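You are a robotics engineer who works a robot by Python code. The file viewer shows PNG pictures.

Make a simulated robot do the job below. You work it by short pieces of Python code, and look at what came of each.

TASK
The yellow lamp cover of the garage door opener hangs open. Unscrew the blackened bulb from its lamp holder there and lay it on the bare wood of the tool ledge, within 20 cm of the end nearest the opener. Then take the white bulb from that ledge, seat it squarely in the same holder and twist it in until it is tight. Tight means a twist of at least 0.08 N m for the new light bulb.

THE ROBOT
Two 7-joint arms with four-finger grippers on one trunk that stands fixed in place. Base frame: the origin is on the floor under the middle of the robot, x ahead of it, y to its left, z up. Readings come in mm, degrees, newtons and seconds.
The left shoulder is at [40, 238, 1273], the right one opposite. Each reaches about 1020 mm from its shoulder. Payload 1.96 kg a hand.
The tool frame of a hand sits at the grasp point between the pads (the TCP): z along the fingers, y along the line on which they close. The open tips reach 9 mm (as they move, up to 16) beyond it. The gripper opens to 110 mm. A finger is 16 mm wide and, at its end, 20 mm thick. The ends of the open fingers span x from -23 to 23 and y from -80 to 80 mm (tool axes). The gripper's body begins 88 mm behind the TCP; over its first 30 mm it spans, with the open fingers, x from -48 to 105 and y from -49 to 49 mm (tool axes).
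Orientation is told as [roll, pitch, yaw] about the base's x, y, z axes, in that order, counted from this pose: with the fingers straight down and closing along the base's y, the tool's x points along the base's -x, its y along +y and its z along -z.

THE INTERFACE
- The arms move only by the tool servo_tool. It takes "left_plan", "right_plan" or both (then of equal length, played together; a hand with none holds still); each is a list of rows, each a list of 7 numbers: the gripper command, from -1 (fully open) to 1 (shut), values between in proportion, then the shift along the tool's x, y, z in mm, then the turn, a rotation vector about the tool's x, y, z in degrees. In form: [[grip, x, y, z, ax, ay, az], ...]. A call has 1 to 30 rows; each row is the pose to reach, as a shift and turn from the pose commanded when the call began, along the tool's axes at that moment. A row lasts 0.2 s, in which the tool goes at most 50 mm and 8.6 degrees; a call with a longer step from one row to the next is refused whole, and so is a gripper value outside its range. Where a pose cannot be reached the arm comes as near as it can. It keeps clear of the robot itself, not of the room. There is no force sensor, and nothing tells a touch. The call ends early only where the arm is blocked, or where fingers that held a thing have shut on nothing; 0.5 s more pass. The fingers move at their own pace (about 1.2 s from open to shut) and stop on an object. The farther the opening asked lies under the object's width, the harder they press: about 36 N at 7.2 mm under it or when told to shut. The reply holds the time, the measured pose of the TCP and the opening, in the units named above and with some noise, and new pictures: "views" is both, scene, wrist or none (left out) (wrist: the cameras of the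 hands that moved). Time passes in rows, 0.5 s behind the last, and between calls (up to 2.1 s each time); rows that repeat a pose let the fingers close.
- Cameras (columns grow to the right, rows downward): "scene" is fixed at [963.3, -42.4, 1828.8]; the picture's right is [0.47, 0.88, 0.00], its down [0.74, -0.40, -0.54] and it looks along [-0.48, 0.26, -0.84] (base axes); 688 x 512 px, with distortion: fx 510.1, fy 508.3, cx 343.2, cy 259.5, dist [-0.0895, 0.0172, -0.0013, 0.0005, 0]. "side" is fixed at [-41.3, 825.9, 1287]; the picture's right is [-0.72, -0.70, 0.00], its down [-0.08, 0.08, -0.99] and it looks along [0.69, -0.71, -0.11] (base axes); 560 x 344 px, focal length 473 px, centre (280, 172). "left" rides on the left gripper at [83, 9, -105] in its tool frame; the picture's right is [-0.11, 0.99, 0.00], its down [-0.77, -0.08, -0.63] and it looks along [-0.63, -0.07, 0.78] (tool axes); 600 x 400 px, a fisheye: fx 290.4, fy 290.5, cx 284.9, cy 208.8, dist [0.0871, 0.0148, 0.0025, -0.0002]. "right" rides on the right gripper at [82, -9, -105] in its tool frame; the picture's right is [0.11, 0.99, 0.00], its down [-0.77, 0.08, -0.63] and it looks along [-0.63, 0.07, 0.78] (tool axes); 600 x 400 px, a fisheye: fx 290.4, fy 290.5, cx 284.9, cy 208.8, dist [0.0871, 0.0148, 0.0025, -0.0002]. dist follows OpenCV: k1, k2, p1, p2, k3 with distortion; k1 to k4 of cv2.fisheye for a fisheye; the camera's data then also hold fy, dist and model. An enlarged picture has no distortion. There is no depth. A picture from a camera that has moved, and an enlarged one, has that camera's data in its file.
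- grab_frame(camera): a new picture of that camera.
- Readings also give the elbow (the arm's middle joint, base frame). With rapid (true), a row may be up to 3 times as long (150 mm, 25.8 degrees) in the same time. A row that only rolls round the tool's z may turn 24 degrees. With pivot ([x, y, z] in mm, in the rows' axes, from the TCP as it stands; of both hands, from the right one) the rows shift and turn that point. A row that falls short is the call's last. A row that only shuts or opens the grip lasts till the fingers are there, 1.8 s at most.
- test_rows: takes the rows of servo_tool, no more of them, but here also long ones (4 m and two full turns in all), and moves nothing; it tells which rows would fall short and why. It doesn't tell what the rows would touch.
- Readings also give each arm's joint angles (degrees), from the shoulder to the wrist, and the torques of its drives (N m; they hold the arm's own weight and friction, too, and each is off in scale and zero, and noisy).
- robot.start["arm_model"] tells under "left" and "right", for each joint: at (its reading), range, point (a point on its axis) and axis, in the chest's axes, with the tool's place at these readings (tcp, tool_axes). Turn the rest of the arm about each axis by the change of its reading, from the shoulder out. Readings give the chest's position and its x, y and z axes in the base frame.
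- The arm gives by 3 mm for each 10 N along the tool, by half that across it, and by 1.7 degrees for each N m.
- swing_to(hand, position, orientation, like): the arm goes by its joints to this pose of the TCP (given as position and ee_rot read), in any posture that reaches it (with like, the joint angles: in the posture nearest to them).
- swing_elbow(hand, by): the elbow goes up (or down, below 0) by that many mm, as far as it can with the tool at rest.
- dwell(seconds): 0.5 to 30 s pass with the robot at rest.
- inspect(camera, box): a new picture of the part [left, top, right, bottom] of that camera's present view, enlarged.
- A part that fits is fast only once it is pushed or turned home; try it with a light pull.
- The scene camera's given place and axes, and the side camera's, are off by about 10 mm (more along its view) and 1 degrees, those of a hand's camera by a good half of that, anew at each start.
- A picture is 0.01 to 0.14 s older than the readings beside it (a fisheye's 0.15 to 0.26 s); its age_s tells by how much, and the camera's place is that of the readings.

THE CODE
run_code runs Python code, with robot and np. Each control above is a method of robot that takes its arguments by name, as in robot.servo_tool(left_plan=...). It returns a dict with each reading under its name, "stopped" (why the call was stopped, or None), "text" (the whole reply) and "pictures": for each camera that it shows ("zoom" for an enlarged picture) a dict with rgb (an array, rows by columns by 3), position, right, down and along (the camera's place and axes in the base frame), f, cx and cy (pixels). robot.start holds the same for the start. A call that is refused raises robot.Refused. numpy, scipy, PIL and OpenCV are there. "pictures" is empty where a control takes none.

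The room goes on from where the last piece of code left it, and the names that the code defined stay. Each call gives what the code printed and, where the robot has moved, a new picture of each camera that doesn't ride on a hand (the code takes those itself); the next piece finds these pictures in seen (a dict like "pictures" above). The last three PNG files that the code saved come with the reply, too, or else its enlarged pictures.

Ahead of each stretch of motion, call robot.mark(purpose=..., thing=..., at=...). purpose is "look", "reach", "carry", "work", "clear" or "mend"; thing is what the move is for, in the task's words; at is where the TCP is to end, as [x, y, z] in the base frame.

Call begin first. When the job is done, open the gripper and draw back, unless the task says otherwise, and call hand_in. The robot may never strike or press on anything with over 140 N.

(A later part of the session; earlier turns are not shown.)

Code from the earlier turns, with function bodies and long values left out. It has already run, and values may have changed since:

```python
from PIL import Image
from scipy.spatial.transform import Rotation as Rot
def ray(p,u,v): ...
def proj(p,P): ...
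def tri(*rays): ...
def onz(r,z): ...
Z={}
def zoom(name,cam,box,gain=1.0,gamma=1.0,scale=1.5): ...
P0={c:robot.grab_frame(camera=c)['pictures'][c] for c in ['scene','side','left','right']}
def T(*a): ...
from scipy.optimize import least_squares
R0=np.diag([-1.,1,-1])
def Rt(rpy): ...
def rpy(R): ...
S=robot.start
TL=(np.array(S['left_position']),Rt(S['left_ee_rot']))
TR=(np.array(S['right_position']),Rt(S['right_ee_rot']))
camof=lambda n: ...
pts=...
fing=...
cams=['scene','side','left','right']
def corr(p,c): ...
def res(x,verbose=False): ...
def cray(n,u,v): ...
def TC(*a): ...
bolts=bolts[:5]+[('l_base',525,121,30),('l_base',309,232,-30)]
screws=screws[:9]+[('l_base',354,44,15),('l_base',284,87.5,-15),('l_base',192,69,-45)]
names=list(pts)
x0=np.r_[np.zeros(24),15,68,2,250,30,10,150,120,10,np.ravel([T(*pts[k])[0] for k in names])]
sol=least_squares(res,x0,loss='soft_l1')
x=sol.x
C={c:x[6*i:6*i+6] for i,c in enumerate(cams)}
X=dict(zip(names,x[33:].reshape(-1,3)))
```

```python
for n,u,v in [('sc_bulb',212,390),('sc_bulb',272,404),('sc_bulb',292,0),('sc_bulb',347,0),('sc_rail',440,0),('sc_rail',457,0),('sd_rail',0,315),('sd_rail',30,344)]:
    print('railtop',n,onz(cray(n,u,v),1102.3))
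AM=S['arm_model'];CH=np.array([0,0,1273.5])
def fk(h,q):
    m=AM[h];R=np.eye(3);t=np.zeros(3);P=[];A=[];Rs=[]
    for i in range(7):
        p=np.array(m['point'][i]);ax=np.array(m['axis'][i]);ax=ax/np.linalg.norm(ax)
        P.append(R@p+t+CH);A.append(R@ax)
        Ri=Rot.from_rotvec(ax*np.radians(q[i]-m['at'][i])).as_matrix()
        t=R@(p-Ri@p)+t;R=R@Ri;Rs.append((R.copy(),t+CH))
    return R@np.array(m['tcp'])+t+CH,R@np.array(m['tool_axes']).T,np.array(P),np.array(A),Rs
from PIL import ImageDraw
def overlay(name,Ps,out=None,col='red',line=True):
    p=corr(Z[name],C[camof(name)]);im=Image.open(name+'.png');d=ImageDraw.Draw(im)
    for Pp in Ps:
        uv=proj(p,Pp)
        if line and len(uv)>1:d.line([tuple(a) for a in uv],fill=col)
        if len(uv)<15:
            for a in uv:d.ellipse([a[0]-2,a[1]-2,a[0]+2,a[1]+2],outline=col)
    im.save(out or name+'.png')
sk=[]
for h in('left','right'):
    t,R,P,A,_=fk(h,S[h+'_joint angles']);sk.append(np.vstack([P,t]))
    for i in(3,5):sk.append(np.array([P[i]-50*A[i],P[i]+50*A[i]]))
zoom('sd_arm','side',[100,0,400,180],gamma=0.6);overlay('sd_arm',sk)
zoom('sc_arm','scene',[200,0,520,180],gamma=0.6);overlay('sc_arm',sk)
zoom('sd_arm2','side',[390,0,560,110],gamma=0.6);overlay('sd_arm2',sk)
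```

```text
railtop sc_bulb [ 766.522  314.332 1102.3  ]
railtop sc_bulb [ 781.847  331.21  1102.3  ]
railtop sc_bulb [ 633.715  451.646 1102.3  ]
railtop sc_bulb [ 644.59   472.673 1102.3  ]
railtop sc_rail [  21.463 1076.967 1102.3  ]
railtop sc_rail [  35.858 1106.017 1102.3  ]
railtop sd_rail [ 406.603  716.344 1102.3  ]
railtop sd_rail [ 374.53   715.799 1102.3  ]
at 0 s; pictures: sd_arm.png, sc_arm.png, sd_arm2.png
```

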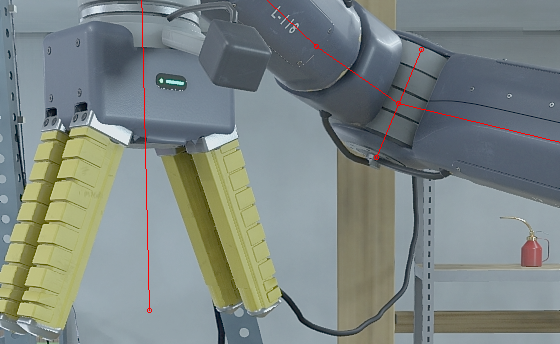

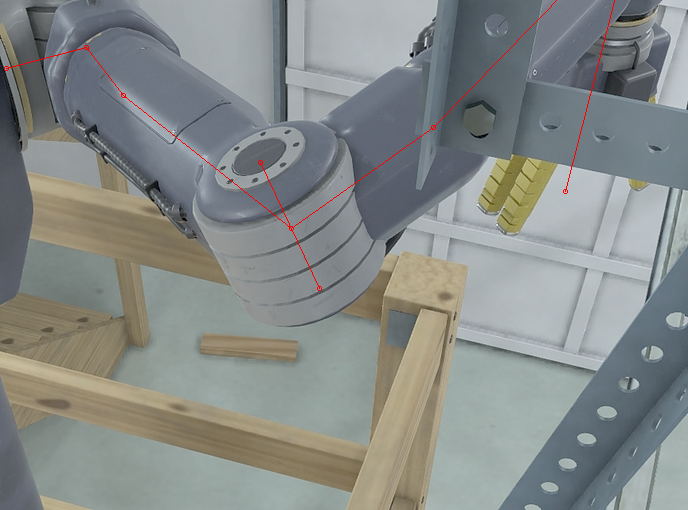

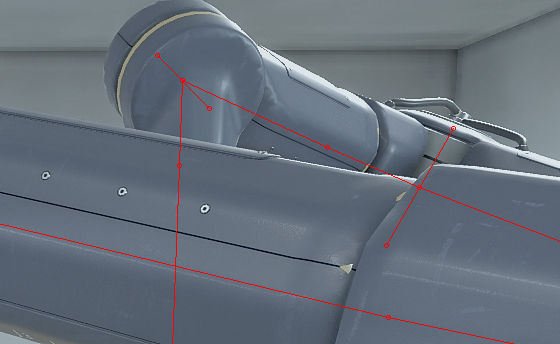

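```python
th=np.radians(-45.7);A_=np.array([np.cos(th),np.sin(th),0]);B_=np.array([-np.sin(th),np.cos(th),0]);U_=np.array([0,0,1.])
F=np.stack([A_,B_,U_],1)
toF=lambda P:np.array(P)@F
frF=lambda P:np.array(P,float)@F.T
for k in X:print(k,toF(X[k]))
print('black',toF(TC(('sc_bulb',406.5,262),('r_bulb',265,322))[0]), toF(onz(cray('sc_bulb',406.5,262),995)))
# tube tangents
L=[]
for n,u,v in [('sd_rail',181,344),('sd_rail',390,110),('l_cover',600,180),('l_cover',150,590),('r_cover',600,437),('r_cover',280,521),('sc_bulb',252,0),('sc_bulb',201,258)]:
    o,d=cray(n,u,v);o=toF(o)[1:];d=toF(d)[1:];d/=np.linalg.norm(d);nn=np.array([-d[1],d[0]]);print(n,nn,nn@o);L.append((nn,nn@o))
M=np.array([[*nn,-1] for nn,c in L]);print('tube',np.linalg.lstsq(M,np.array([c for nn,c in L]),rcond=None)[:2])
for n,u,v in [('r_ledge',449,264),('r_ledge',600,190),('r_ledge',600,322),('r_ledge',520,357),('sc_arm',420,309),('sc_arm',449,313),('sc_arm',350,505),('sc_arm',388,505)]:
    print(n,toF(onz(cray(n,u,v),900)))
print('post top', [toF(onz(cray('sc_arm',u,v),950)) for u,v in [(399,252),(467,265),(457,310),(386,297)]])
print('shoulders',toF([40,238,1273]),toF([40,-238,1273]),'TL',toF(TL[0]),'TR',toF(TR[0]))
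zoom('r_rail','right',[240,0,600,240])
zoom('l_rail','left',[60,0,300,260])
zoom('sc_rl','scene',[300,90,440,330])
```

```text
white [570.505 349.011 984.337]
nail [550.762 469.789 922.398]
lcorner [500.541 290.197 920.894]
h1 [ 250.109  882.152 1077.879]
h2 [ 274.393  881.833 1076.877]
h3 [ 299.269  881.628 1075.935]
starfar [ 340.982  838.367 1058.718]
facefar [ 224.519  884.455 1049.63 ]
holder2 [214.628 703.736 994.987]
cov1 [132.09  666.516 947.945]
cov2 [130.842 744.379 947.838]
cov3 [217.718 671.292 944.535]
cov4 [216.458 814.926 945.229]
rail1 [ 310.24   768.274 1102.091]
rail2 [ 309.159  790.629 1102.429]
post [751.926 460.54  922.097]
black [163.362 855.748 996.474] [164.13  855.844 995.   ]
sd_rail [0.739 0.674] 1271.9919209928798
sd_rail [0.736 0.677] 1274.0316631967598
l_cover [0.865 0.502] 1186.8816009981567
l_cover [0.865 0.502] 1187.054238810261
r_cover [0.426 0.905] 1280.0237935196303
r_cover [0.425 0.905] 1280.3457097692633
sc_bulb [0.993 0.115] 873.9420114777128
sc_bulb [0.993 0.116] 877.1482998172199
tube (array([ 754.988, 1055.218,   -3.861]), array([2.197]))
r_ledge [499.883 454.196 900.   ]
r_ledge [400.724 454.618 900.   ]
r_ledge [442.094 545.564 900.   ]
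r_ledge [499.222 545.46  900.   ]
sc_arm [-307.213  510.705  900.   ]
sc_arm [-311.98   546.951  900.   ]
sc_arm [ 13.324 514.012 900.   ]
sc_arm [  0.145 553.656 900.   ]
post top [array([-342.572,  469.35 ,  950.   ]), array([-346.692,  554.714,  950.   ]), array([-266.343,  561.219,  950.   ]), array([-260.56,  475.31,  950.  ])]
shoulders [-142.398  194.851 1273.   ] [ 198.271 -137.595 1273.   ] TL [-131.802  653.007 1236.   ] TR [ 388.439  220.217 1243.2  ]
at 0 s; pictures: r_rail.png, l_rail.png, sc_rl.png
```

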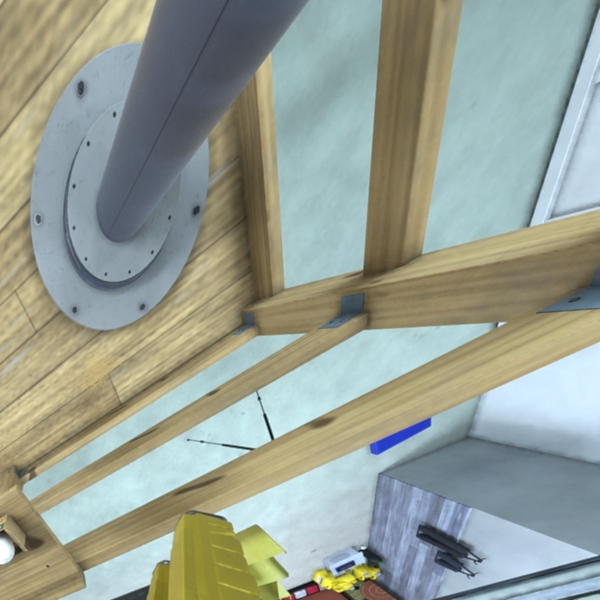

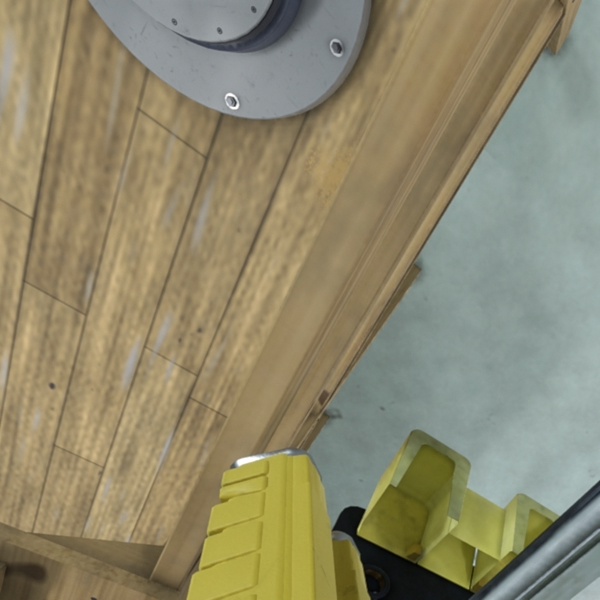

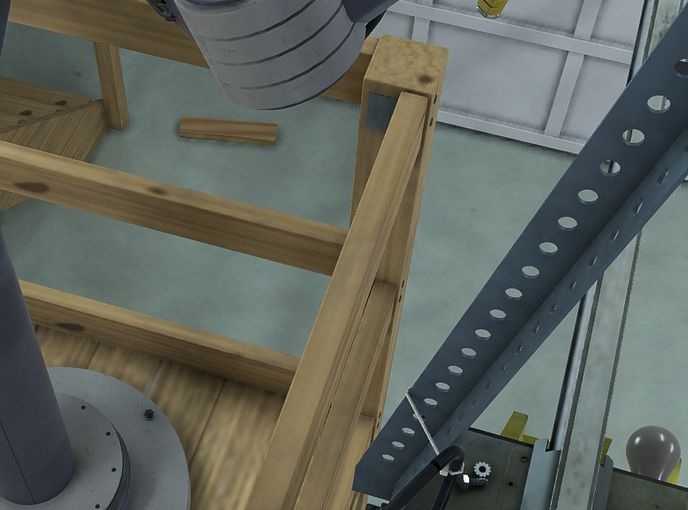

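```python
def Rtool(phi=0,pitch=0,yaw=0):
    # tool z along +a, pitched down by pitch, yawed toward +b by yaw; camera up at phi=0, phi>0 = unscrew direction
    R=np.stack([U_,-B_,A_],1)
    R=Rot.from_rotvec(B_*np.radians(pitch)).as_matrix()@R
    R=Rot.from_rotvec(U_*np.radians(yaw)).as_matrix()@R
    return R@Rot.from_rotvec([0,0,-np.radians(phi)]).as_matrix()
def ik(h,p,R,q0,ez=None):
    lo,hi=np.array(AM[h]['range']).T
    def f(q):
        t,Rr,P,A,_=fk(h,q);r=[*(t-p),*(200*Rot.from_matrix(Rr@R.T).as_rotvec())]
        if ez is not None:r.append(P[3][2]-ez)
        return np.r_[r,0.002*(q-q0)]
    s=least_squares(f,np.clip(q0,lo+.1,hi-.1),bounds=(lo,hi));return s.x,np.linalg.norm(s.fun[:7])
qL=np.array(S['left_joint angles'])
for ta in(164,100):
  for ez in(980,1000,1020,1060):
    for q0 in([50,30,0,50,0,100,0],[30,50,-20,50,90,100,0],[70,20,40,50,90,100,0]):
        q,e=ik('left',frF([ta,855.5,995]),Rtool(135),np.array(q0,float),ez)
        t,R,P,A,_=fk('left',q);print(ta,ez,q.round(0),round(e,1),'elbow',toF(P[3]).round(),'j5',toF(P[4]).round(),'ax4',toF(A[3]).round(2),'ax6',toF(A[5]).round(2))
zoom('sc_box','scene',[130,395,225,495],gamma=0.6)
zoom('r_box','right',[175,155,275,245],gamma=0.6)
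zoom('sd_box','side',[320,215,410,272],gamma=0.7)
```

```text
164 980 [ 32.  34.  10.  58. -95.  84.  29.] 0.0 elbow [-168.  527.  980.] j5 [-142.  637.  964.] ax4 [ 0.89 -0.26 -0.38] ax6 [-0.5  -0.24 -0.83]
164 980 [ 32.  34.  10.  58. -95.  84.  29.] 0.0 elbow [-168.  527.  980.] j5 [-142.  637.  964.] ax4 [ 0.89 -0.26 -0.38] ax6 [-0.5  -0.24 -0.83]
164 980 [ 51.   7.  73.  66. 164. 145. -12.] 38.8 elbow [  37.  503. 1010.] j5 [ 17. 615. 991.] ax4 [0.65 0.24 0.72] ax6 [-0.5  -0.74 -0.45]
164 1000 [ 31.  40.  -4.  58. -77.  75.  28.] 0.0 elbow [-202.  539. 1000.] j5 [-169.  647.  980.] ax4 [ 0.74 -0.33 -0.58] ax6 [-0.5  -0.25 -0.83]
164 1000 [ 31.  40.  -4.  58. -77.  75.  28.] 0.0 elbow [-202.  539. 1000.] j5 [-169.  647.  980.] ax4 [ 0.74 -0.33 -0.58] ax6 [-0.5  -0.25 -0.83]
164 1000 [ 53.   8.  74.  64. 164. 144. -12.] 23.5 elbow [  36.  511. 1018.] j5 [ 18. 622. 996.] ax4 [0.62 0.25 0.74] ax6 [-0.5  -0.74 -0.46]
164 1020 [ 32.  45. -14.  58. -64.  69.  26.] 0.0 elbow [-223.  550. 1020.] j5 [-186.  656.  996.] ax4 [ 0.6  -0.37 -0.71] ax6 [-0.5  -0.29 -0.82]
164 1020 [ 32.  45. -14.  58. -64.  69.  26.] 0.0 elbow [-223.  550. 1020.] j5 [-186.  656.  996.] ax4 [ 0.6  -0.37 -0.71] ax6 [-0.5  -0.29 -0.82]
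164 1020 [ 54.   9.  75.  60. 164. 143. -13.] 8.4 elbow [  32.  520. 1026.] j5 [  17.  631. 1002.] ax4 [0.61 0.25 0.76] ax6 [-0.5  -0.74 -0.46]
164 1060 [ 37.  52. -35.  58. -40.  62.  18.] 0.0 elbow [-246.  570. 1060.] j5 [-204.  672. 1028.] ax4 [ 0.32 -0.4  -0.86] ax6 [-0.5  -0.39 -0.77]
164 1060 [ 37.  52. -35.  58. -40.  62.  18.] 0.0 elbow [-246.  570. 1060.] j5 [-204.  672. 1028.] ax4 [ 0.32 -0.4  -0.86] ax6 [-0.5  -0.39 -0.77]
164 1060 [ 60.   9.  86.  58. 144. 150. -26.] 0.0 elbow [  46.  535. 1060.] j5 [  30.  644. 1028.] ax4 [0.41 0.31 0.86] ax6 [-0.5  -0.82 -0.28]
100 980 [ 27.  38.  13.  59. -93.  88.  27.] 0.0 elbow [-211.  521.  980.] j5 [-193.  633.  965.] ax4 [ 0.88 -0.2  -0.43] ax6 [-0.5  -0.27 -0.82]
100 980 [ 27.  38.  13.  59. -93.  88.  27.] 0.0 elbow [-211.  521.  980.] j5 [-193.  633.  965.] ax4 [ 0.88 -0.2  -0.43] ax6 [-0.5  -0.27 -0.82]
100 980 [ 49.  12.  73.  66. 164. 152. -16.] 26.2 elbow [  -4.  516. 1000.] j5 [-31. 625. 982.] ax4 [0.68 0.28 0.68] ax6 [-0.49 -0.76 -0.42]
100 1000 [ 26.  43.   2.  59. -77.  80.  26.] 0.0 elbow [-242.  530. 1000.] j5 [-218.  640.  981.] ax4 [ 0.75 -0.27 -0.61] ax6 [-0.5  -0.28 -0.82]
100 1000 [ 26.  43.   2.  59. -77.  80.  26.] 0.0 elbow [-242.  530. 1000.] j5 [-218.  640.  981.] ax4 [ 0.75 -0.27 -0.61] ax6 [-0.5  -0.28 -0.82]
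100 1000 [ 50.  13.  73.  62. 164. 151. -16.] 11.2 elbow [  -7.  524. 1008.] j5 [-32. 634. 988.] ax4 [0.67 0.28 0.69] ax6 [-0.5  -0.76 -0.42]
100 1020 [ 26.  48.  -8.  59. -64.  74.  24.] 0.0 elbow [-263.  539. 1020.] j5 [-234.  648.  996.] ax4 [ 0.61 -0.32 -0.72] ax6 [-0.5  -0.31 -0.81]
100 1020 [ 26.  48.  -8.  59. -64.  74.  24.] 0.0 elbow [-263.  539. 1020.] j5 [-234.  648.  996.] ax4 [ 0.61 -0.32 -0.72] ax6 [-0.5  -0.31 -0.81]
100 1020 [ 52.  14.  75.  59. 160. 152. -19.] 0.0 elbow [  -7.  533. 1020.] j5 [-31. 643. 996.] ax4 [0.63 0.29 0.72] ax6 [-0.5  -0.78 -0.38]
100 1060 [ 30.  55. -27.  59. -43.  67.  17.] 0.0 elbow [-287.  556. 1060.] j5 [-253.  661. 1028.] ax4 [ 0.35 -0.37 -0.86] ax6 [-0.5  -0.41 -0.76]
100 1060 [ 30.  55. -27.  59. -43.  67.  17.] 0.0 elbow [-287.  556. 1060.] j5 [-253.  661. 1028.] ax4 [ 0.35 -0.37 -0.86] ax6 [-0.5  -0.41 -0.76]
100 1060 [ 59.  14.  88.  58. 132. 164. -38.] 7.4 elbow [  12.  550. 1057.] j5 [ -14.  657. 1025.] ax4 [0.39 0.35 0.85] ax6 [-0.49 -0.86 -0.1 ]
at 0 s; pictures: sc_box.png, r_box.png, sd_box.png
```

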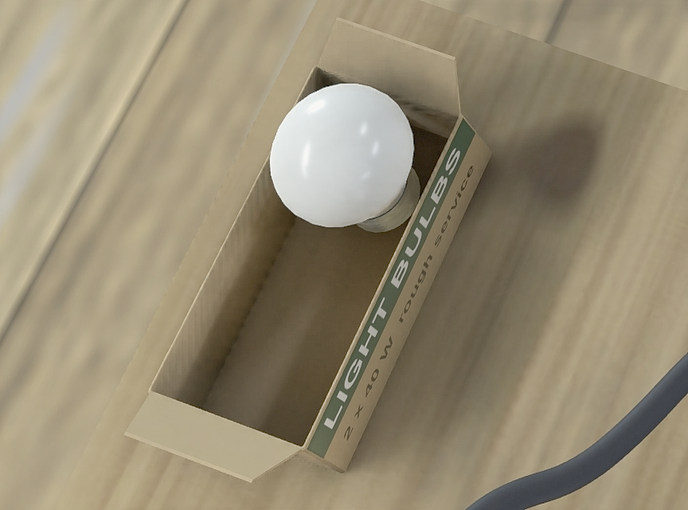

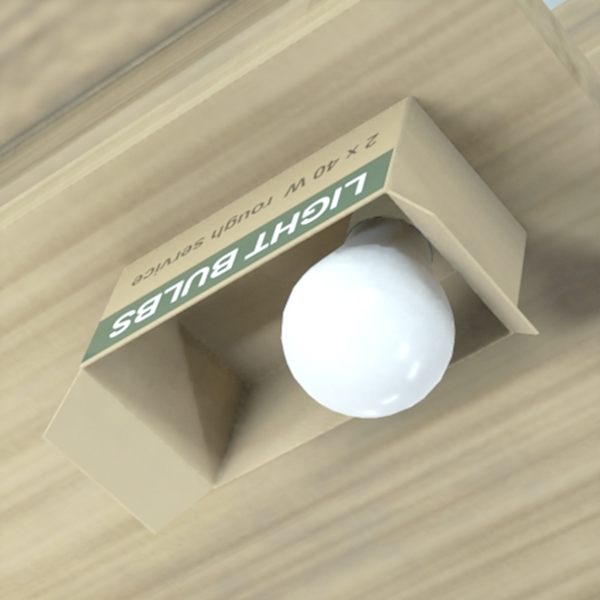

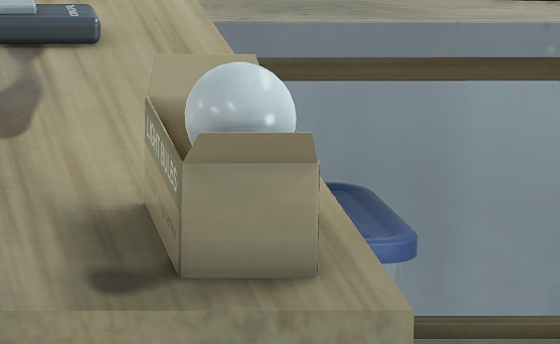

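```python
def TF(*a):
    P,e=TC(*a);return toF(P).round(1),e
print('bulb',TF(('sc_box',342,155.5),('r_box',368,331),('sd_box',241,118)))
print('top near -b',TF(('sc_box',316,67),('r_box',387,190),('sd_box',318,163)))
print('top near +b',TF(('sc_box',462,117),('r_box',516,331),('sd_box',183,162)))
print('top far -b',TF(('sc_box',150,391),('r_box',81,364)))
print('top far +b',TF(('sc_box',304,447),('r_box',216,486),('sd_box',146,97)))
print('flap near -b',TF(('sc_box',338,18),('r_box',436,214),('sd_box',313,132)))
print('flap near +b',TF(('sc_box',455,58),('r_box',538,334),('sd_box',198,132)))
print('bottom near +b',TF(('sc_box',492,150),('r_box',527,233),('sd_box',182,277)))
for z in (930,935,940):print('base',z,toF(onz(cray('sc_box',384,198),z)))
print('neck',toF(onz(cray('r_box',388,255),948)))
# strut and cord
print('strut low corner',TF(('sc_op',165,146),('sd_top',555,206)))
def epi(n1,uv1,n2,poly):
    best=None
    poly=np.array(poly,float)
    for i in range(len(poly)-1):
        for s in np.linspace(0,1,30):
            uv=poly[i]*(1-s)+poly[i+1]*s;P,e=TC((n1,*uv1),(n2,*uv))
            if best is None or e[0]<best[1][0]:best=(toF(P).round(),e)
    return best
cordsc=[(420,305),(385,337),(365,368),(335,388),(320,418),(285,437),(245,472),(175,512)]
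for uv in[(230,178),(255,208),(285,215),(320,200),(345,172)]:print('cord',epi('sd_cord',uv,'scene',cordsc))
for u,v in [(556,55),(594,71),(445,40),(688,95),(405,65)]:
    o,d=cray('scene',u,v);o=toF(o);d=toF(d);print('hanger@a=345',(o+d*(345-o[0])/d[0]).round())
print(robot.test_rows(left_plan=[[-1,0,0,100,0,0,0],[-1,0,0,200,0,-30,0]]))
```

```text
bulb (array([570.7, 349.1, 984.1]), [0.1, 0.1, 0.1])
top near -b (array([543.9, 321.1, 971.6]), [0.2, 0.1, 0.2])
top near +b (array([543.4, 378.1, 971.9]), [0.6, 0.7, 0.5])
top far -b (array([657. , 320.6, 971.5]), [0.3, 0.3])
top far +b (array([656.7, 378. , 972. ]), [0.6, 0.3, 0.5])
flap near -b (array([529. , 326.5, 988.5]), [0.2, 0.3, 0.2])
flap near +b (array([529.4, 372.8, 988.6]), [0.5, 0.6, 0.9])
bottom near +b (array([543. , 377.8, 923.1]), [0.2, 0.3, 0.4])
base 930 [571.69  350.528 930.   ]
base 935 [572.368 352.272 935.   ]
base 940 [573.045 354.016 940.   ]
neck [570.346 349.548 948.   ]
strut low corner (array([ 313.4,  615. , 1054.8]), [1.2, 1.2])
cord (array([ 472.,  614., 1190.]), [0.1, 0.1])
cord (array([ 528.,  584., 1145.]), [0.2, 0.2])
cord (array([ 572.,  544., 1129.]), [0.2, 0.2])
cord (array([ 652.,  491., 1141.]), [0.1, 0.1])
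cord (array([ 692.,  459., 1177.]), [7.8, 7.8])
hanger@a=345 [ 345.  720. 1621.]
hanger@a=345 [ 345.  750. 1615.]
hanger@a=345 [ 345.  640. 1614.]
hanger@a=345 [ 345.  819. 1614.]
hanger@a=345 [ 345.  612. 1585.]
{'stopped': None, 'text': 'every row is in reach', 'every row is in reach': '', 'pictures': {}}
at 0 s; pictures: scene, side
```

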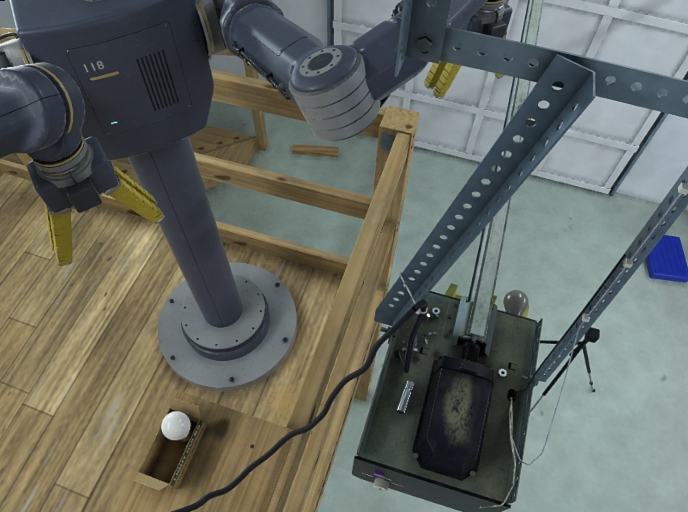

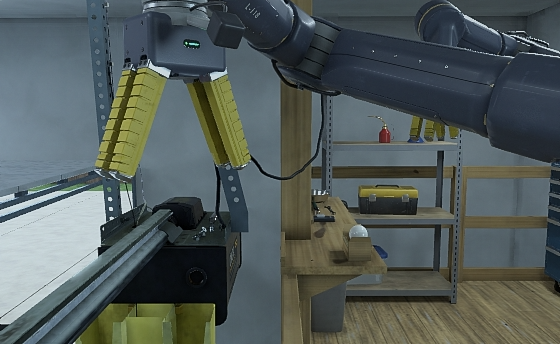

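```python
OB={'rail':([-2500,757,1050],[310,802,1103]),'opener':([222,670,910],[570,888,1090]),'cover':([130,665,840],[222,894,949]),
'railing':([-310,508,810],[500,550,901]),'post':([-405,475,0],[-305,575,925]),'back':([-400,-800,810],[-320,480,901]),
'ledge':([500,290,900],[1400,550,923]),'lip':([500,535,900],[750,555,945]),'bigpost':([752,460,0],[845,550,2500]),'carton':([529,320,922],[672,379,989]),
'strut':([310,612,1050],[350,680,1300]),'strut2':([310,660,1300],[350,760,1650]),'cord':([450,450,1120],[720,630,1200]),'sidecam':([-700,500,1240],[-600,600,1340]),'hang':([300,600,1570],[360,1000,2000])}
def armpts(h,q,op=110):
    t,R,P,A,_=fk(h,q);o={}
    seg=lambda a,b,n:np.linspace(a,b,n)
    def cyl(c,ax,r,l0,l1):
        u=np.cross(ax,[.3,.5,.8]);u/=np.linalg.norm(u);v=np.cross(ax,u);an=np.linspace(0,2*np.pi,16,endpoint=False)
        return np.vstack([c+ax*l+r*(np.outer(np.cos(an),u)+np.outer(np.sin(an),v)) for l in(l0,(l0+l1)/2,l1)])
    o['upper']=(seg(P[1],P[3],12),56);o['elbow']=(cyl(P[3],A[3],58,-62,62),0)
    o['fore1']=(seg(P[3],P[4],4),55);o['fore2']=(seg(P[4],P[5],12),42)
    s=1 if h=='left' else -1
    o['j6']=(cyl(P[5],s*A[5],47,0,75),0);o['wrist']=(seg(P[5],t-130*R[:,2],5),43)
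    bx=lambda xs,ys,zs:np.array([[x,y,z] for x in xs for y in ys for z in zs])@R.T+t
    o['body']=(bx([-48,0,35],[-49,0,49],[-135,-88]),0);o['cam']=(bx([60,105],[-8*s,27*s],[-130,-88]),0)
    o['fing']=(np.vstack([bx([-23,23],[-y,y],[z]) for y,z in zip(np.linspace(49,op/2+26,6),np.linspace(-88,14,6))]),0)
    return o
def clear(h,q,op=110,skip=()):
    out=[]
    for k,(Pp,r) in armpts(h,q,op).items():
        Pf=toF(Pp)
        for n,(lo,hi) in OB.items():
            if (k,n) in skip:continue
            d=np.maximum(np.array(lo)-Pf,Pf-np.array(hi));dd=np.linalg.norm(np.maximum(d,0),axis=1)+np.minimum(d.max(1),0)
            out.append((round(float(dd.min()-r)),k,n))
    return sorted(out)[:3]
def show(h,q,op=110):
    t,R,P,A,_=fk(h,q);print(q.round(),'tcp',toF(t).round(),'wr',toF(P[5]).round(),'el',toF(P[3]).round(),clear(h,q,op))
def simswing(h,qa,qb,n=11,op=110):
    for s in np.linspace(0,1,n):show(h,qa+(qb-qa)*s,op)
qg=np.array([26,43,2,59,-77,80,26.])
for p,Rr,ez in [([80,650,985],Rtool(0),1040),([80,700,975],Rtool(0),1030),([80,760,970],Rtool(0),1020),([80,820,975],Rtool(0),1010),([80,855,995],Rtool(0),1008),([160,855,995],Rtool(0),1008),([160,855,995],Rtool(270),1008),([60,740,960],Rtool(0,15,30),1030)]:
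    q,e=ik('left',frF(p),Rr,qg,ez);print(round(e,1),end=' ');show('left',q,60)
q1,e=ik('left',frF([80,670,980]),Rtool(0),qg,1035);print();simswing('left',qL,q1)
```

```text
0.0 [ -12.   59.   -3.  105.  -34.   37. -111.] tcp [ 80. 650. 985.] wr [-148.  650.  985.] el [-422.  448. 1040.] [(30, 'fore1', 'post'), (36, 'elbow', 'post'), (37, 'fore2', 'post')]
0.0 [  -4.   57.   -6.   95.  -38.   45. -112.] tcp [ 80. 700. 975.] wr [-148.  700.  975.] el [-396.  466. 1030.] [(20, 'fore1', 'post'), (22, 'elbow', 'post'), (29, 'fore2', 'post')]
0.0 [   6.   55.   -8.   82.  -45.   56. -112.] tcp [ 80. 760. 970.] wr [-148.  760.  970.] el [-357.  490. 1020.] [(-11, 'cam', 'rail'), (11, 'elbow', 'post'), (13, 'fore1', 'post')]
0.0 [  17.   50.   -7.   67.  -58.   69. -112.] tcp [ 80. 820. 975.] wr [-148.  820.  975.] el [-303.  514. 1010.] [(-9, 'cam', 'rail'), (0, 'elbow', 'post'), (18, 'fore1', 'post')]
0.0 [  24.   46.   -0.   60.  -72.   79. -110.] tcp [ 80. 855. 995.] wr [-148.  855.  995.] el [-263.  530. 1008.] [(15, 'fore2', 'rail'), (20, 'body', 'rail'), (23, 'elbow', 'railing')]
0.0 [  31.   42.   -8.   58.  -71.   72. -108.] tcp [160. 855. 995.] wr [-68. 855. 995.] el [-215.  543. 1008.] [(15, 'fore2', 'rail'), (20, 'body', 'rail'), (23, 'elbow', 'railing')]
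0.0 [ 31.  42.  -8.  58. -71.  72. 162.] tcp [160. 855. 995.] wr [-68. 855. 995.] el [-215.  543. 1008.] [(-10, 'fing', 'cover'), (15, 'fore2', 'rail'), (19, 'body', 'rail')]
0.0 [ -12.   57.    1.  111. -134.   19.    0.] tcp [ 60. 740. 960.] wr [-131.  630. 1019.] el [-420.  442. 1030.] [(27, 'elbow', 'post'), (34, 'fore1', 'post'), (35, 'fing', 'cover')]

[103.  -6.  72. 113.  25. 126.  24.] tcp [-132.  652. 1236.] wr [-132.  652. 1464.] el [ 165.  495. 1384.] [(123, 'elbow', 'strut'), (123, 'fing', 'rail'), (149, 'elbow', 'strut2')]
[ 92.   1.  65. 112.  19. 118.  10.] tcp [-229.  617. 1233.] wr [-149.  668. 1440.] el [ 139.  536. 1303.] [(128, 'fing', 'rail'), (129, 'elbow', 'strut'), (131, 'upper', 'strut')]
[ 81.   7.  57. 111.  13. 109.  -3.] tcp [-298.  579. 1273.] wr [-156.  681. 1420.] el [ 100.  563. 1222.] [(137, 'elbow', 'strut'), (141, 'elbow', 'opener'), (145, 'elbow', 'rail')]
[ 70.  14.  50. 109.   7. 101. -17.] tcp [-322.  551. 1342.] wr [-154.  694. 1399.] el [  49.  575. 1146.] [(116, 'elbow', 'rail'), (117, 'fore1', 'rail'), (131, 'fore2', 'rail')]
[ 59.  20.  42. 108.   1.  92. -30.] tcp [-297.  545. 1415.] wr [-142.  707. 1372.] el [ -13.  573. 1081.] [(82, 'fore1', 'rail'), (95, 'fore2', 'rail'), (103, 'elbow', 'railing')]
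[ 47.  26.  34. 107.  -5.  84. -44.] tcp [-226.  562. 1465.] wr [-125.  718. 1335.] el [ -82.  561. 1030.] [(63, 'elbow', 'railing'), (71, 'fore1', 'rail'), (74, 'upper', 'railing')]
[ 36.  33.  27. 106. -11.  75. -57.] tcp [-127.  597. 1469.] wr [-107.  727. 1283.] el [-155.  542.  997.] [(31, 'elbow', 'railing'), (40, 'upper', 'railing'), (41, 'fore1', 'railing')]
[ 25.  39.  19. 104. -17.  66. -71.] tcp [ -23.  639. 1414.] wr [ -95.  730. 1218.] el [-228.  518.  981.] [(2, 'elbow', 'railing'), (24, 'upper', 'railing'), (25, 'fore1', 'railing')]
[ 14.  45.  11. 103. -23.  58. -84.] tcp [  59.  673. 1302.] wr [ -94.  723. 1141.] el [-298.  493.  984.] [(-4, 'j6', 'rail'), (2, 'elbow', 'railing'), (3, 'upper', 'post')]
[  3.  52.   4. 102. -29.  49. -98.] tcp [  98.  685. 1149.] wr [-111.  703. 1059.] el [-360.  471. 1003.] [(-4, 'elbow', 'post'), (9, 'fing', 'rail'), (10, 'j6', 'rail')]
[  -8.   58.   -4.  101.  -35.   41. -111.] tcp [ 80. 670. 980.] wr [-148.  670.  980.] el [-412.  455. 1035.] [(25, 'fore1', 'post'), (27, 'elbow', 'post'), (33, 'fore2', 'post')]
at 0 s; pictures: none, as the robot has not moved
```

```python
def evalswing(h,qa,qb,op=110,n=21):
    ta=fk(h,qa)[0];tb=fk(h,qb)[0];d=tb-ta;dev=0;low=1e9;cl=[];L=0;tp=ta
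    for s in np.linspace(0,1,n):
        q=qa+(qb-qa)*s;t=fk(h,q)[0];k=np.clip((t-ta)@d/(d@d),0,1);dev=max(dev,np.linalg.norm(t-ta-k*d));low=min(low,t[2]);cl.append(clear(h,q,op)[0]);L+=np.linalg.norm(t-tp);tp=t
    return min(cl),round(dev),round(min(ta[2],tb[2])-low),round(L)
out=[]
for w in [(-60,600,1030),(-100,620,1030),(-20,580,1030),(-60,640,1050),(-100,580,1060),(-60,560,1040),(-120,650,1080)]:
  for pitch,yaw in[(0,0),(15,20),(15,45),(30,20),(30,45),(45,20)]:
    for ez in(1020,1050):
        Rr=Rtool(135,pitch,yaw);p=frF(w)+228*Rr[:,2]
        q,e=ik('left',p,Rr,np.array([0,55,0,100,-45,50,20.]),ez)
        if e<1:out.append((evalswing('left',qL,q),w,pitch,yaw,ez,toF(p).round(),q.round()))
out.sort(key=lambda o:-o[0][0][0])
for o in out[:40]:print(*o)
```

```text
((16, 'fing', 'opener'), 372, 0, 1351) (-20, 580, 1030) 0 0 1050 [ 208.  580. 1030.] [ 12.  60. -31. 118. -33.   8.  40.]
((13, 'fing', 'rail'), 381, 0, 1499) (-20, 580, 1030) 15 20 1050 [187. 655. 971.] [ 12.  60. -31. 117.  21. -23.   4.]
((12, 'elbow', 'post'), 333, 0, 1253) (-60, 640, 1050) 0 0 1050 [ 168.  640. 1050.] [  6.  60. -16. 111. -44.  22.  48.]
((5, 'elbow', 'post'), 335, 0, 1274) (-60, 600, 1030) 0 0 1050 [ 168.  600. 1030.] [  3.  61. -19. 116. -36.  16.  40.]
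((2, 'elbow', 'post'), 344, 0, 1266) (-60, 560, 1040) 0 0 1050 [ 168.  560. 1040.] [ -1.  61. -18. 123. -46.  10.  52.]
((2, 'elbow', 'post'), 350, 0, 1417) (-60, 560, 1040) 15 20 1050 [147. 635. 981.] [ -1.  61. -18. 123.  27. -23.  -3.]
((2, 'elbow', 'post'), 348, 0, 1362) (-60, 560, 1040) 30 20 1050 [126. 628. 926.] [  -1.   61.  -18.  123. -153.   39.  146.]
((-3, 'elbow', 'post'), 356, 0, 1301) (-20, 580, 1030) 0 0 1020 [ 208.  580. 1030.] [  8.  56. -23. 118. -64.  13.  67.]
((-3, 'elbow', 'post'), 355, 0, 1450) (-20, 580, 1030) 15 20 1020 [187. 655. 971.] [  8.  56. -23. 117.  35. -26. -12.]
((-4, 'elbow', 'post'), 306, 0, 1200) (-100, 620, 1030) 0 0 1050 [ 128.  620. 1030.] [ -6.  61.  -8. 114. -38.  25.  38.]
((-4, 'elbow', 'post'), 306, 0, 1343) (-100, 620, 1030) 45 20 1050 [ 51. 675. 869.] [  -6.   61.   -8.  114. -135.   52.  120.]
((-4, 'fing', 'cover'), 363, 0, 1400) (-20, 580, 1030) 30 20 1020 [166. 648. 916.] [   8.   56.  -23.  117. -151.   42.  141.]
((-5, 'fing', 'opener'), 386, 0, 1453) (-20, 580, 1030) 30 20 1050 [166. 648. 916.] [  12.   60.  -31.  117. -155.   37.  151.]
((-5, 'elbow', 'post'), 301, 0, 1123) (-120, 650, 1080) 0 0 1050 [ 108.  650. 1080.] [ -7.  60.   3. 113. -52.  33.  53.]
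((-6, 'fing', 'cover'), 336, 0, 1394) (-60, 600, 1030) 45 20 1050 [ 91. 655. 869.] [   3.   61.  -19.  116. -143.   52.  130.]
((-6, 'fing', 'cover'), 330, 0, 1377) (-60, 640, 1050) 45 20 1050 [ 91. 695. 889.] [   6.   60.  -16.  111. -136.   56.  121.]
((-8, 'cam', 'rail'), 345, 0, 1422) (-60, 600, 1030) 15 20 1050 [147. 675. 971.] [  3.  61. -19. 116.  39. -18. -17.]
((-8, 'elbow', 'post'), 317, 0, 1208) (-60, 640, 1050) 0 0 1020 [ 168.  640. 1050.] [  4.  55. -10. 111. -60.  28.  58.]
((-8, 'elbow', 'post'), 313, 0, 1330) (-60, 640, 1050) 45 20 1020 [ 91. 695. 889.] [   4.   55.  -10.  111. -139.   62.  115.]
((-9, 'elbow', 'post'), 316, 0, 1168) (-100, 580, 1060) 0 0 1050 [ 128.  580. 1060.] [-10.  60.  -3. 123. -52.  19.  56.]
((-9, 'elbow', 'post'), 324, 0, 1259) (-100, 580, 1060) 15 20 1050 [ 107.  655. 1001.] [ -10.   60.   -3.  123. -139.   23.  140.]
((-9, 'elbow', 'post'), 314, 0, 1267) (-100, 580, 1060) 30 20 1050 [ 86. 648. 946.] [ -10.   60.   -3.  123. -138.   40.  131.]
((-9, 'elbow', 'post'), 304, 0, 1265) (-100, 580, 1060) 45 20 1050 [ 51. 635. 899.] [ -10.   60.   -3.  123. -141.   58.  124.]
((-10, 'upper', 'post'), 304, 0, 1128) (-100, 580, 1060) 0 0 1020 [ 128.  580. 1060.] [-11.  55.   2. 123. -66.  25.  66.]
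((-10, 'upper', 'post'), 312, 0, 1219) (-100, 580, 1060) 15 20 1020 [ 107.  655. 1001.] [ -11.   55.    2.  123. -133.   29.  129.]
((-10, 'upper', 'post'), 303, 0, 1230) (-100, 580, 1060) 30 20 1020 [ 86. 648. 946.] [ -11.   55.    2.  123. -137.   46.  123.]
((-10, 'fing', 'rail'), 329, 0, 1394) (-100, 580, 1060) 30 45 1020 [ 40. 720. 946.] [-11.  55.   2. 123.  39. -54.   5.]
((-10, 'upper', 'post'), 293, 0, 1229) (-100, 580, 1060) 45 20 1020 [ 51. 635. 899.] [ -11.   55.    2.  123. -142.   64.  118.]
((-10, 'fing', 'railing'), 336, 0, 1356) (-60, 560, 1040) 45 20 1050 [ 91. 615. 879.] [  -1.   61.  -18.  123. -150.   55.  136.]
((-11, 'fing', 'rail'), 341, 0, 1432) (-100, 580, 1060) 30 45 1050 [ 40. 720. 946.] [-10.  60.  -3. 123.  35. -52.  12.]
((-11, 'elbow', 'post'), 289, 0, 1085) (-120, 650, 1080) 0 0 1020 [ 108.  650. 1080.] [ -6.  55.   7. 113. -64.  38.  60.]
((-12, 'fing', 'rail'), 348, 0, 1398) (-60, 600, 1030) 30 20 1050 [126. 668. 916.] [   3.   61.  -19.  116. -143.   35.  138.]
((-12, 'fing', 'rail'), 345, 0, 1399) (-60, 640, 1050) 15 45 1020 [ 96. 796. 991.] [  4.  55. -10. 111.  22. -37.  10.]
((-12, 'fing', 'rail'), 364, 0, 1452) (-60, 640, 1050) 15 45 1050 [ 96. 796. 991.] [  6.  60. -16. 111.  14. -36.  21.]
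((-12, 'cam', 'rail'), 325, 0, 1330) (-60, 640, 1050) 30 20 1020 [126. 708. 936.] [   4.   55.  -10.  111. -132.   44.  119.]
((-12, 'cam', 'rail'), 343, 0, 1379) (-60, 640, 1050) 30 20 1050 [126. 708. 936.] [   6.   60.  -16.  111. -132.   38.  127.]
((-12, 'elbow', 'post'), 330, 0, 1221) (-60, 560, 1040) 0 0 1020 [ 168.  560. 1040.] [ -3.  56. -12. 123. -69.  16.  70.]
((-12, 'elbow', 'post'), 343, 0, 1314) (-60, 560, 1040) 15 20 1020 [147. 635. 981.] [  -3.   56.  -12.  123. -153.   27.  149.]
((-12, 'elbow', 'post'), 332, 0, 1317) (-60, 560, 1040) 30 20 1020 [126. 628. 926.] [  -3.   56.  -12.  123. -149.   43.  137.]
((-12, 'elbow', 'post'), 320, 0, 1311) (-60, 560, 1040) 45 20 1020 [ 91. 615. 879.] [  -3.   56.  -12.  123. -150.   61.  129.]
at 0 s; pictures: none, as the robot has not moved
```

```python
import time
from scipy.optimize import minimize
def rodr(ax,a):
    K=np.array([[0,-ax[2],ax[1]],[ax[2],0,-ax[0]],[-ax[1],ax[0],0]]);return np.eye(3)+np.sin(a)[:,None,None]*K+(1-np.cos(a))[:,None,None]*(K@K)
BODY={}
def prep(h,op):
    q=np.array(AM[h]['at']);o=armpts(h,q,op);link={'upper':2,'elbow':3,'fore1':3,'fore2':4,'j6':4,'wrist':6,'body':6,'cam':6,'fing':6}
    BODY[h,op]=[(link[k],v[0]-CH,v[1]) for k,v in o.items()]
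def batch(h,Q,op=110):
    if (h,op) not in BODY:prep(h,op)
    m=AM[h];N=len(Q);R=np.tile(np.eye(3),(N,1,1));t=np.zeros((N,3));Ts=[]
    for i in range(7):
        p=np.array(m['point'][i]);ax=np.array(m['axis'][i]);ax=ax/np.linalg.norm(ax);Ri=rodr(ax,np.radians(Q[:,i]-m['at'][i]))
        t=np.einsum('nij,nj->ni',R,p-Ri@p)+t;R=R@Ri;Ts.append((R,t+CH))
    Pp=np.concatenate([np.einsum('nij,kj->nki',Ts[l][0],p)+Ts[l][1][:,None] for l,p,r in BODY[h,op]],1)@F
    rr=np.concatenate([np.full(len(p),r) for l,p,r in BODY[h,op]])
    lo=np.array([v[0] for v in OB.values()]);hi=np.array([v[1] for v in OB.values()])
    d=np.maximum(lo-Pp[:,:,None],Pp[:,:,None]-hi);dd=np.linalg.norm(np.maximum(d,0),axis=3)+np.minimum(d.max(3),0)-rr[None,:,None]
    return R@np.array(m['tcp'])+t+CH,dd.min(1)
LO,HI=np.array(AM['left']['range']).T
def pathcost(qs,margins,op=110):
    c=0
    for qa,qb,mg in zip(qs[:-1],qs[1:],margins):
        Q=np.linspace(qa,qb,13);t,dd=batch('left',Q,op)
        d=t[-1]-t[0];k=np.clip((t-t[0])@d/(d@d),0,1);dev=np.linalg.norm(t-t[0]-k[:,None]*d,axis=1).max()
        c+=np.linalg.norm(np.diff(t,axis=0),axis=1).sum()+3*np.linalg.norm(qb-qa)+0.5*dev+0.3*(np.maximum(mg-dd,0)**2).sum()+max(0,min(t[0,2],t[-1,2])-t[:,2].min()-25)**2
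    return c
q3,e=ik('left',frF([100,855.5,990]),Rtool(10),qg,1015);show('left',q3)
q2,e=ik('left',frF([70,660,960]),Rtool(60),qg,1060)
q1=np.array([45,40,15,100,-10,110,0.])
t0=time.time()
s=minimize(lambda x:pathcost([qL,x[:7],x[7:],q3],[60,45,25]),np.r_[q1,q2],method='L-BFGS-B',bounds=list(zip(LO+10,HI-10))*2,options=dict(maxiter=120,eps=0.02))
print(s.fun,time.time()-t0);q1,q2=s.x[:7],s.x[7:]
for a,b in((qL,q1),(q1,q2),(q2,q3)):print(evalswing('left',a,b));simswing('left',a,b,7)
```

```text
[  26.   47.   -6.   59.  -66.   75. -101.] tcp [100. 855. 990.] wr [-128.  855.  990.] el [-258.  537. 1015.] [(17, 'fore2', 'rail'), (20, 'body', 'rail'), (23, 'fing', 'rail')]
3803.8675148783786 25.57099676132202
((123, 'elbow', 'strut'), 40, 0, 285)
[103.  -6.  72. 113.  25. 126.  24.] tcp [-132.  652. 1236.] wr [-132.  652. 1464.] el [ 165.  495. 1384.] [(123, 'elbow', 'strut'), (123, 'fing', 'rail'), (149, 'elbow', 'strut2')]
[103.  -2.  70. 117.  17. 128.  15.] tcp [-168.  608. 1238.] wr [-164.  631. 1465.] el [ 149.  511. 1382.] [(129, 'elbow', 'strut'), (139, 'fing', 'rail'), (150, 'elbow', 'strut2')]
[102.   1.  68. 120.   9. 130.   6.] tcp [-194.  562. 1242.] wr [-192.  608. 1465.] el [ 132.  527. 1379.] [(139, 'elbow', 'strut'), (156, 'upper', 'strut'), (157, 'fore1', 'strut')]
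[102.   4.  65. 124.   1. 132.  -2.] tcp [-210.  515. 1248.] wr [-216.  582. 1466.] el [ 115.  542. 1376.] [(155, 'elbow', 'strut'), (165, 'upper', 'strut'), (166, 'fore1', 'strut')]
[101.   7.  63. 127.  -8. 133. -11.] tcp [-216.  471. 1255.] wr [-236.  556. 1465.] el [  97.  555. 1372.] [(175, 'elbow', 'strut'), (176, 'upper', 'strut'), (177, 'fore1', 'strut')]
[101.  10.  60. 131. -16. 135. -20.] tcp [-213.  430. 1263.] wr [-251.  528. 1464.] el [  78.  568. 1369.] [(186, 'elbow', 'strut2'), (188, 'elbow', 'strut'), (190, 'upper', 'strut')]
[100.  13.  58. 134. -24. 137. -28.] tcp [-202.  394. 1271.] wr [-263.  501. 1463.] el [  59.  580. 1365.] [(195, 'elbow', 'strut2'), (204, 'elbow', 'strut'), (206, 'upper', 'strut')]
((8, 'cam', 'rail'), 315, 0, 1150)
[100.  13.  58. 134. -24. 137. -28.] tcp [-202.  394. 1271.] wr [-263.  501. 1463.] el [  59.  580. 1365.] [(195, 'elbow', 'strut2'), (204, 'elbow', 'strut'), (206, 'upper', 'strut')]
[ 80.  23.  46. 130. -27. 117. -27.] tcp [-239.  343. 1346.] wr [-240.  536. 1468.] el [  -9.  615. 1224.] [(105, 'elbow', 'rail'), (130, 'upper', 'rail'), (131, 'fore1', 'rail')]
[ 59.  34.  34. 125. -30.  97. -26.] tcp [-184.  356. 1447.] wr [-189.  584. 1448.] el [-108.  608. 1114.] [(93, 'elbow', 'rail'), (94, 'upper', 'rail'), (95, 'fore1', 'rail')]
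[ 38.  45.  22. 121. -33.  78. -25.] tcp [ -52.  442. 1473.] wr [-129.  635. 1380.] el [-223.  572. 1053.] [(82, 'elbow', 'railing'), (91, 'elbow', 'post'), (97, 'fore1', 'rail')]
[ 18.  56.  10. 117. -36.  58. -23.] tcp [  80.  557. 1353.] wr [ -95.  669. 1257.] el [-332.  528. 1049.] [(40, 'elbow', 'post'), (67, 'elbow', 'railing'), (68, 'upper', 'post')]
[ -3.  66.  -2. 112. -39.  38. -22.] tcp [ 111.  633. 1110.] wr [-115.  665. 1107.] el [-415.  495. 1093.] [(34, 'cam', 'rail'), (44, 'j6', 'rail'), (49, 'wrist', 'rail')]
[-23.  77. -14. 108. -42.  18. -21.] tcp [ -8. 631. 855.] wr [-201.  619.  976.] el [-459.  485. 1162.] [(30, 'body', 'railing'), (30, 'j6', 'railing'), (35, 'wrist', 'railing')]
((7, 'cam', 'rail'), 36, 0, 296)
[-23.  77. -14. 108. -42.  18. -21.] tcp [ -8. 631. 855.] wr [-201.  619.  976.] el [-459.  485. 1162.] [(30, 'body', 'railing'), (30, 'j6', 'railing'), (35, 'wrist', 'railing')]
[-15.  72. -13. 100. -46.  28. -34.] tcp [  5. 688. 873.] wr [-197.  670.  978.] el [-446.  483. 1126.] [(49, 'cam', 'rail'), (65, 'fore2', 'post'), (65, 'j6', 'post')]
[ -7.  67. -11.  92. -50.  37. -48.] tcp [ 17. 738. 893.] wr [-192.  716.  981.] el [-424.  486. 1092.] [(23, 'cam', 'rail'), (38, 'wrist', 'rail'), (39, 'fore2', 'rail')]
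[  2.  62. -10.  83. -54.  47. -61.] tcp [ 31. 780. 915.] wr [-185.  757.  984.] el [-393.  493. 1061.] [(9, 'cam', 'rail'), (22, 'fore2', 'rail'), (23, 'wrist', 'rail')]
[ 10.  57.  -9.  75. -58.  56. -75.] tcp [ 48. 813. 937.] wr [-174.  794.  986.] el [-355.  505. 1037.] [(18, 'fore2', 'rail'), (21, 'wrist', 'rail'), (22, 'cam', 'rail')]
[ 18.  52.  -8.  67. -62.  66. -88.] tcp [ 71. 839. 962.] wr [-155.  827.  987.] el [-309.  520. 1021.] [(12, 'elbow', 'post'), (17, 'fore2', 'rail'), (25, 'body', 'rail')]
[  26.   47.   -6.   59.  -66.   75. -101.] tcp [100. 855. 990.] wr [-128.  855.  990.] el [-258.  537. 1015.] [(17, 'fore2', 'rail'), (20, 'body', 'rail'), (23, 'fing', 'rail')]
at 0 s; pictures: none, as the robot has not moved
```

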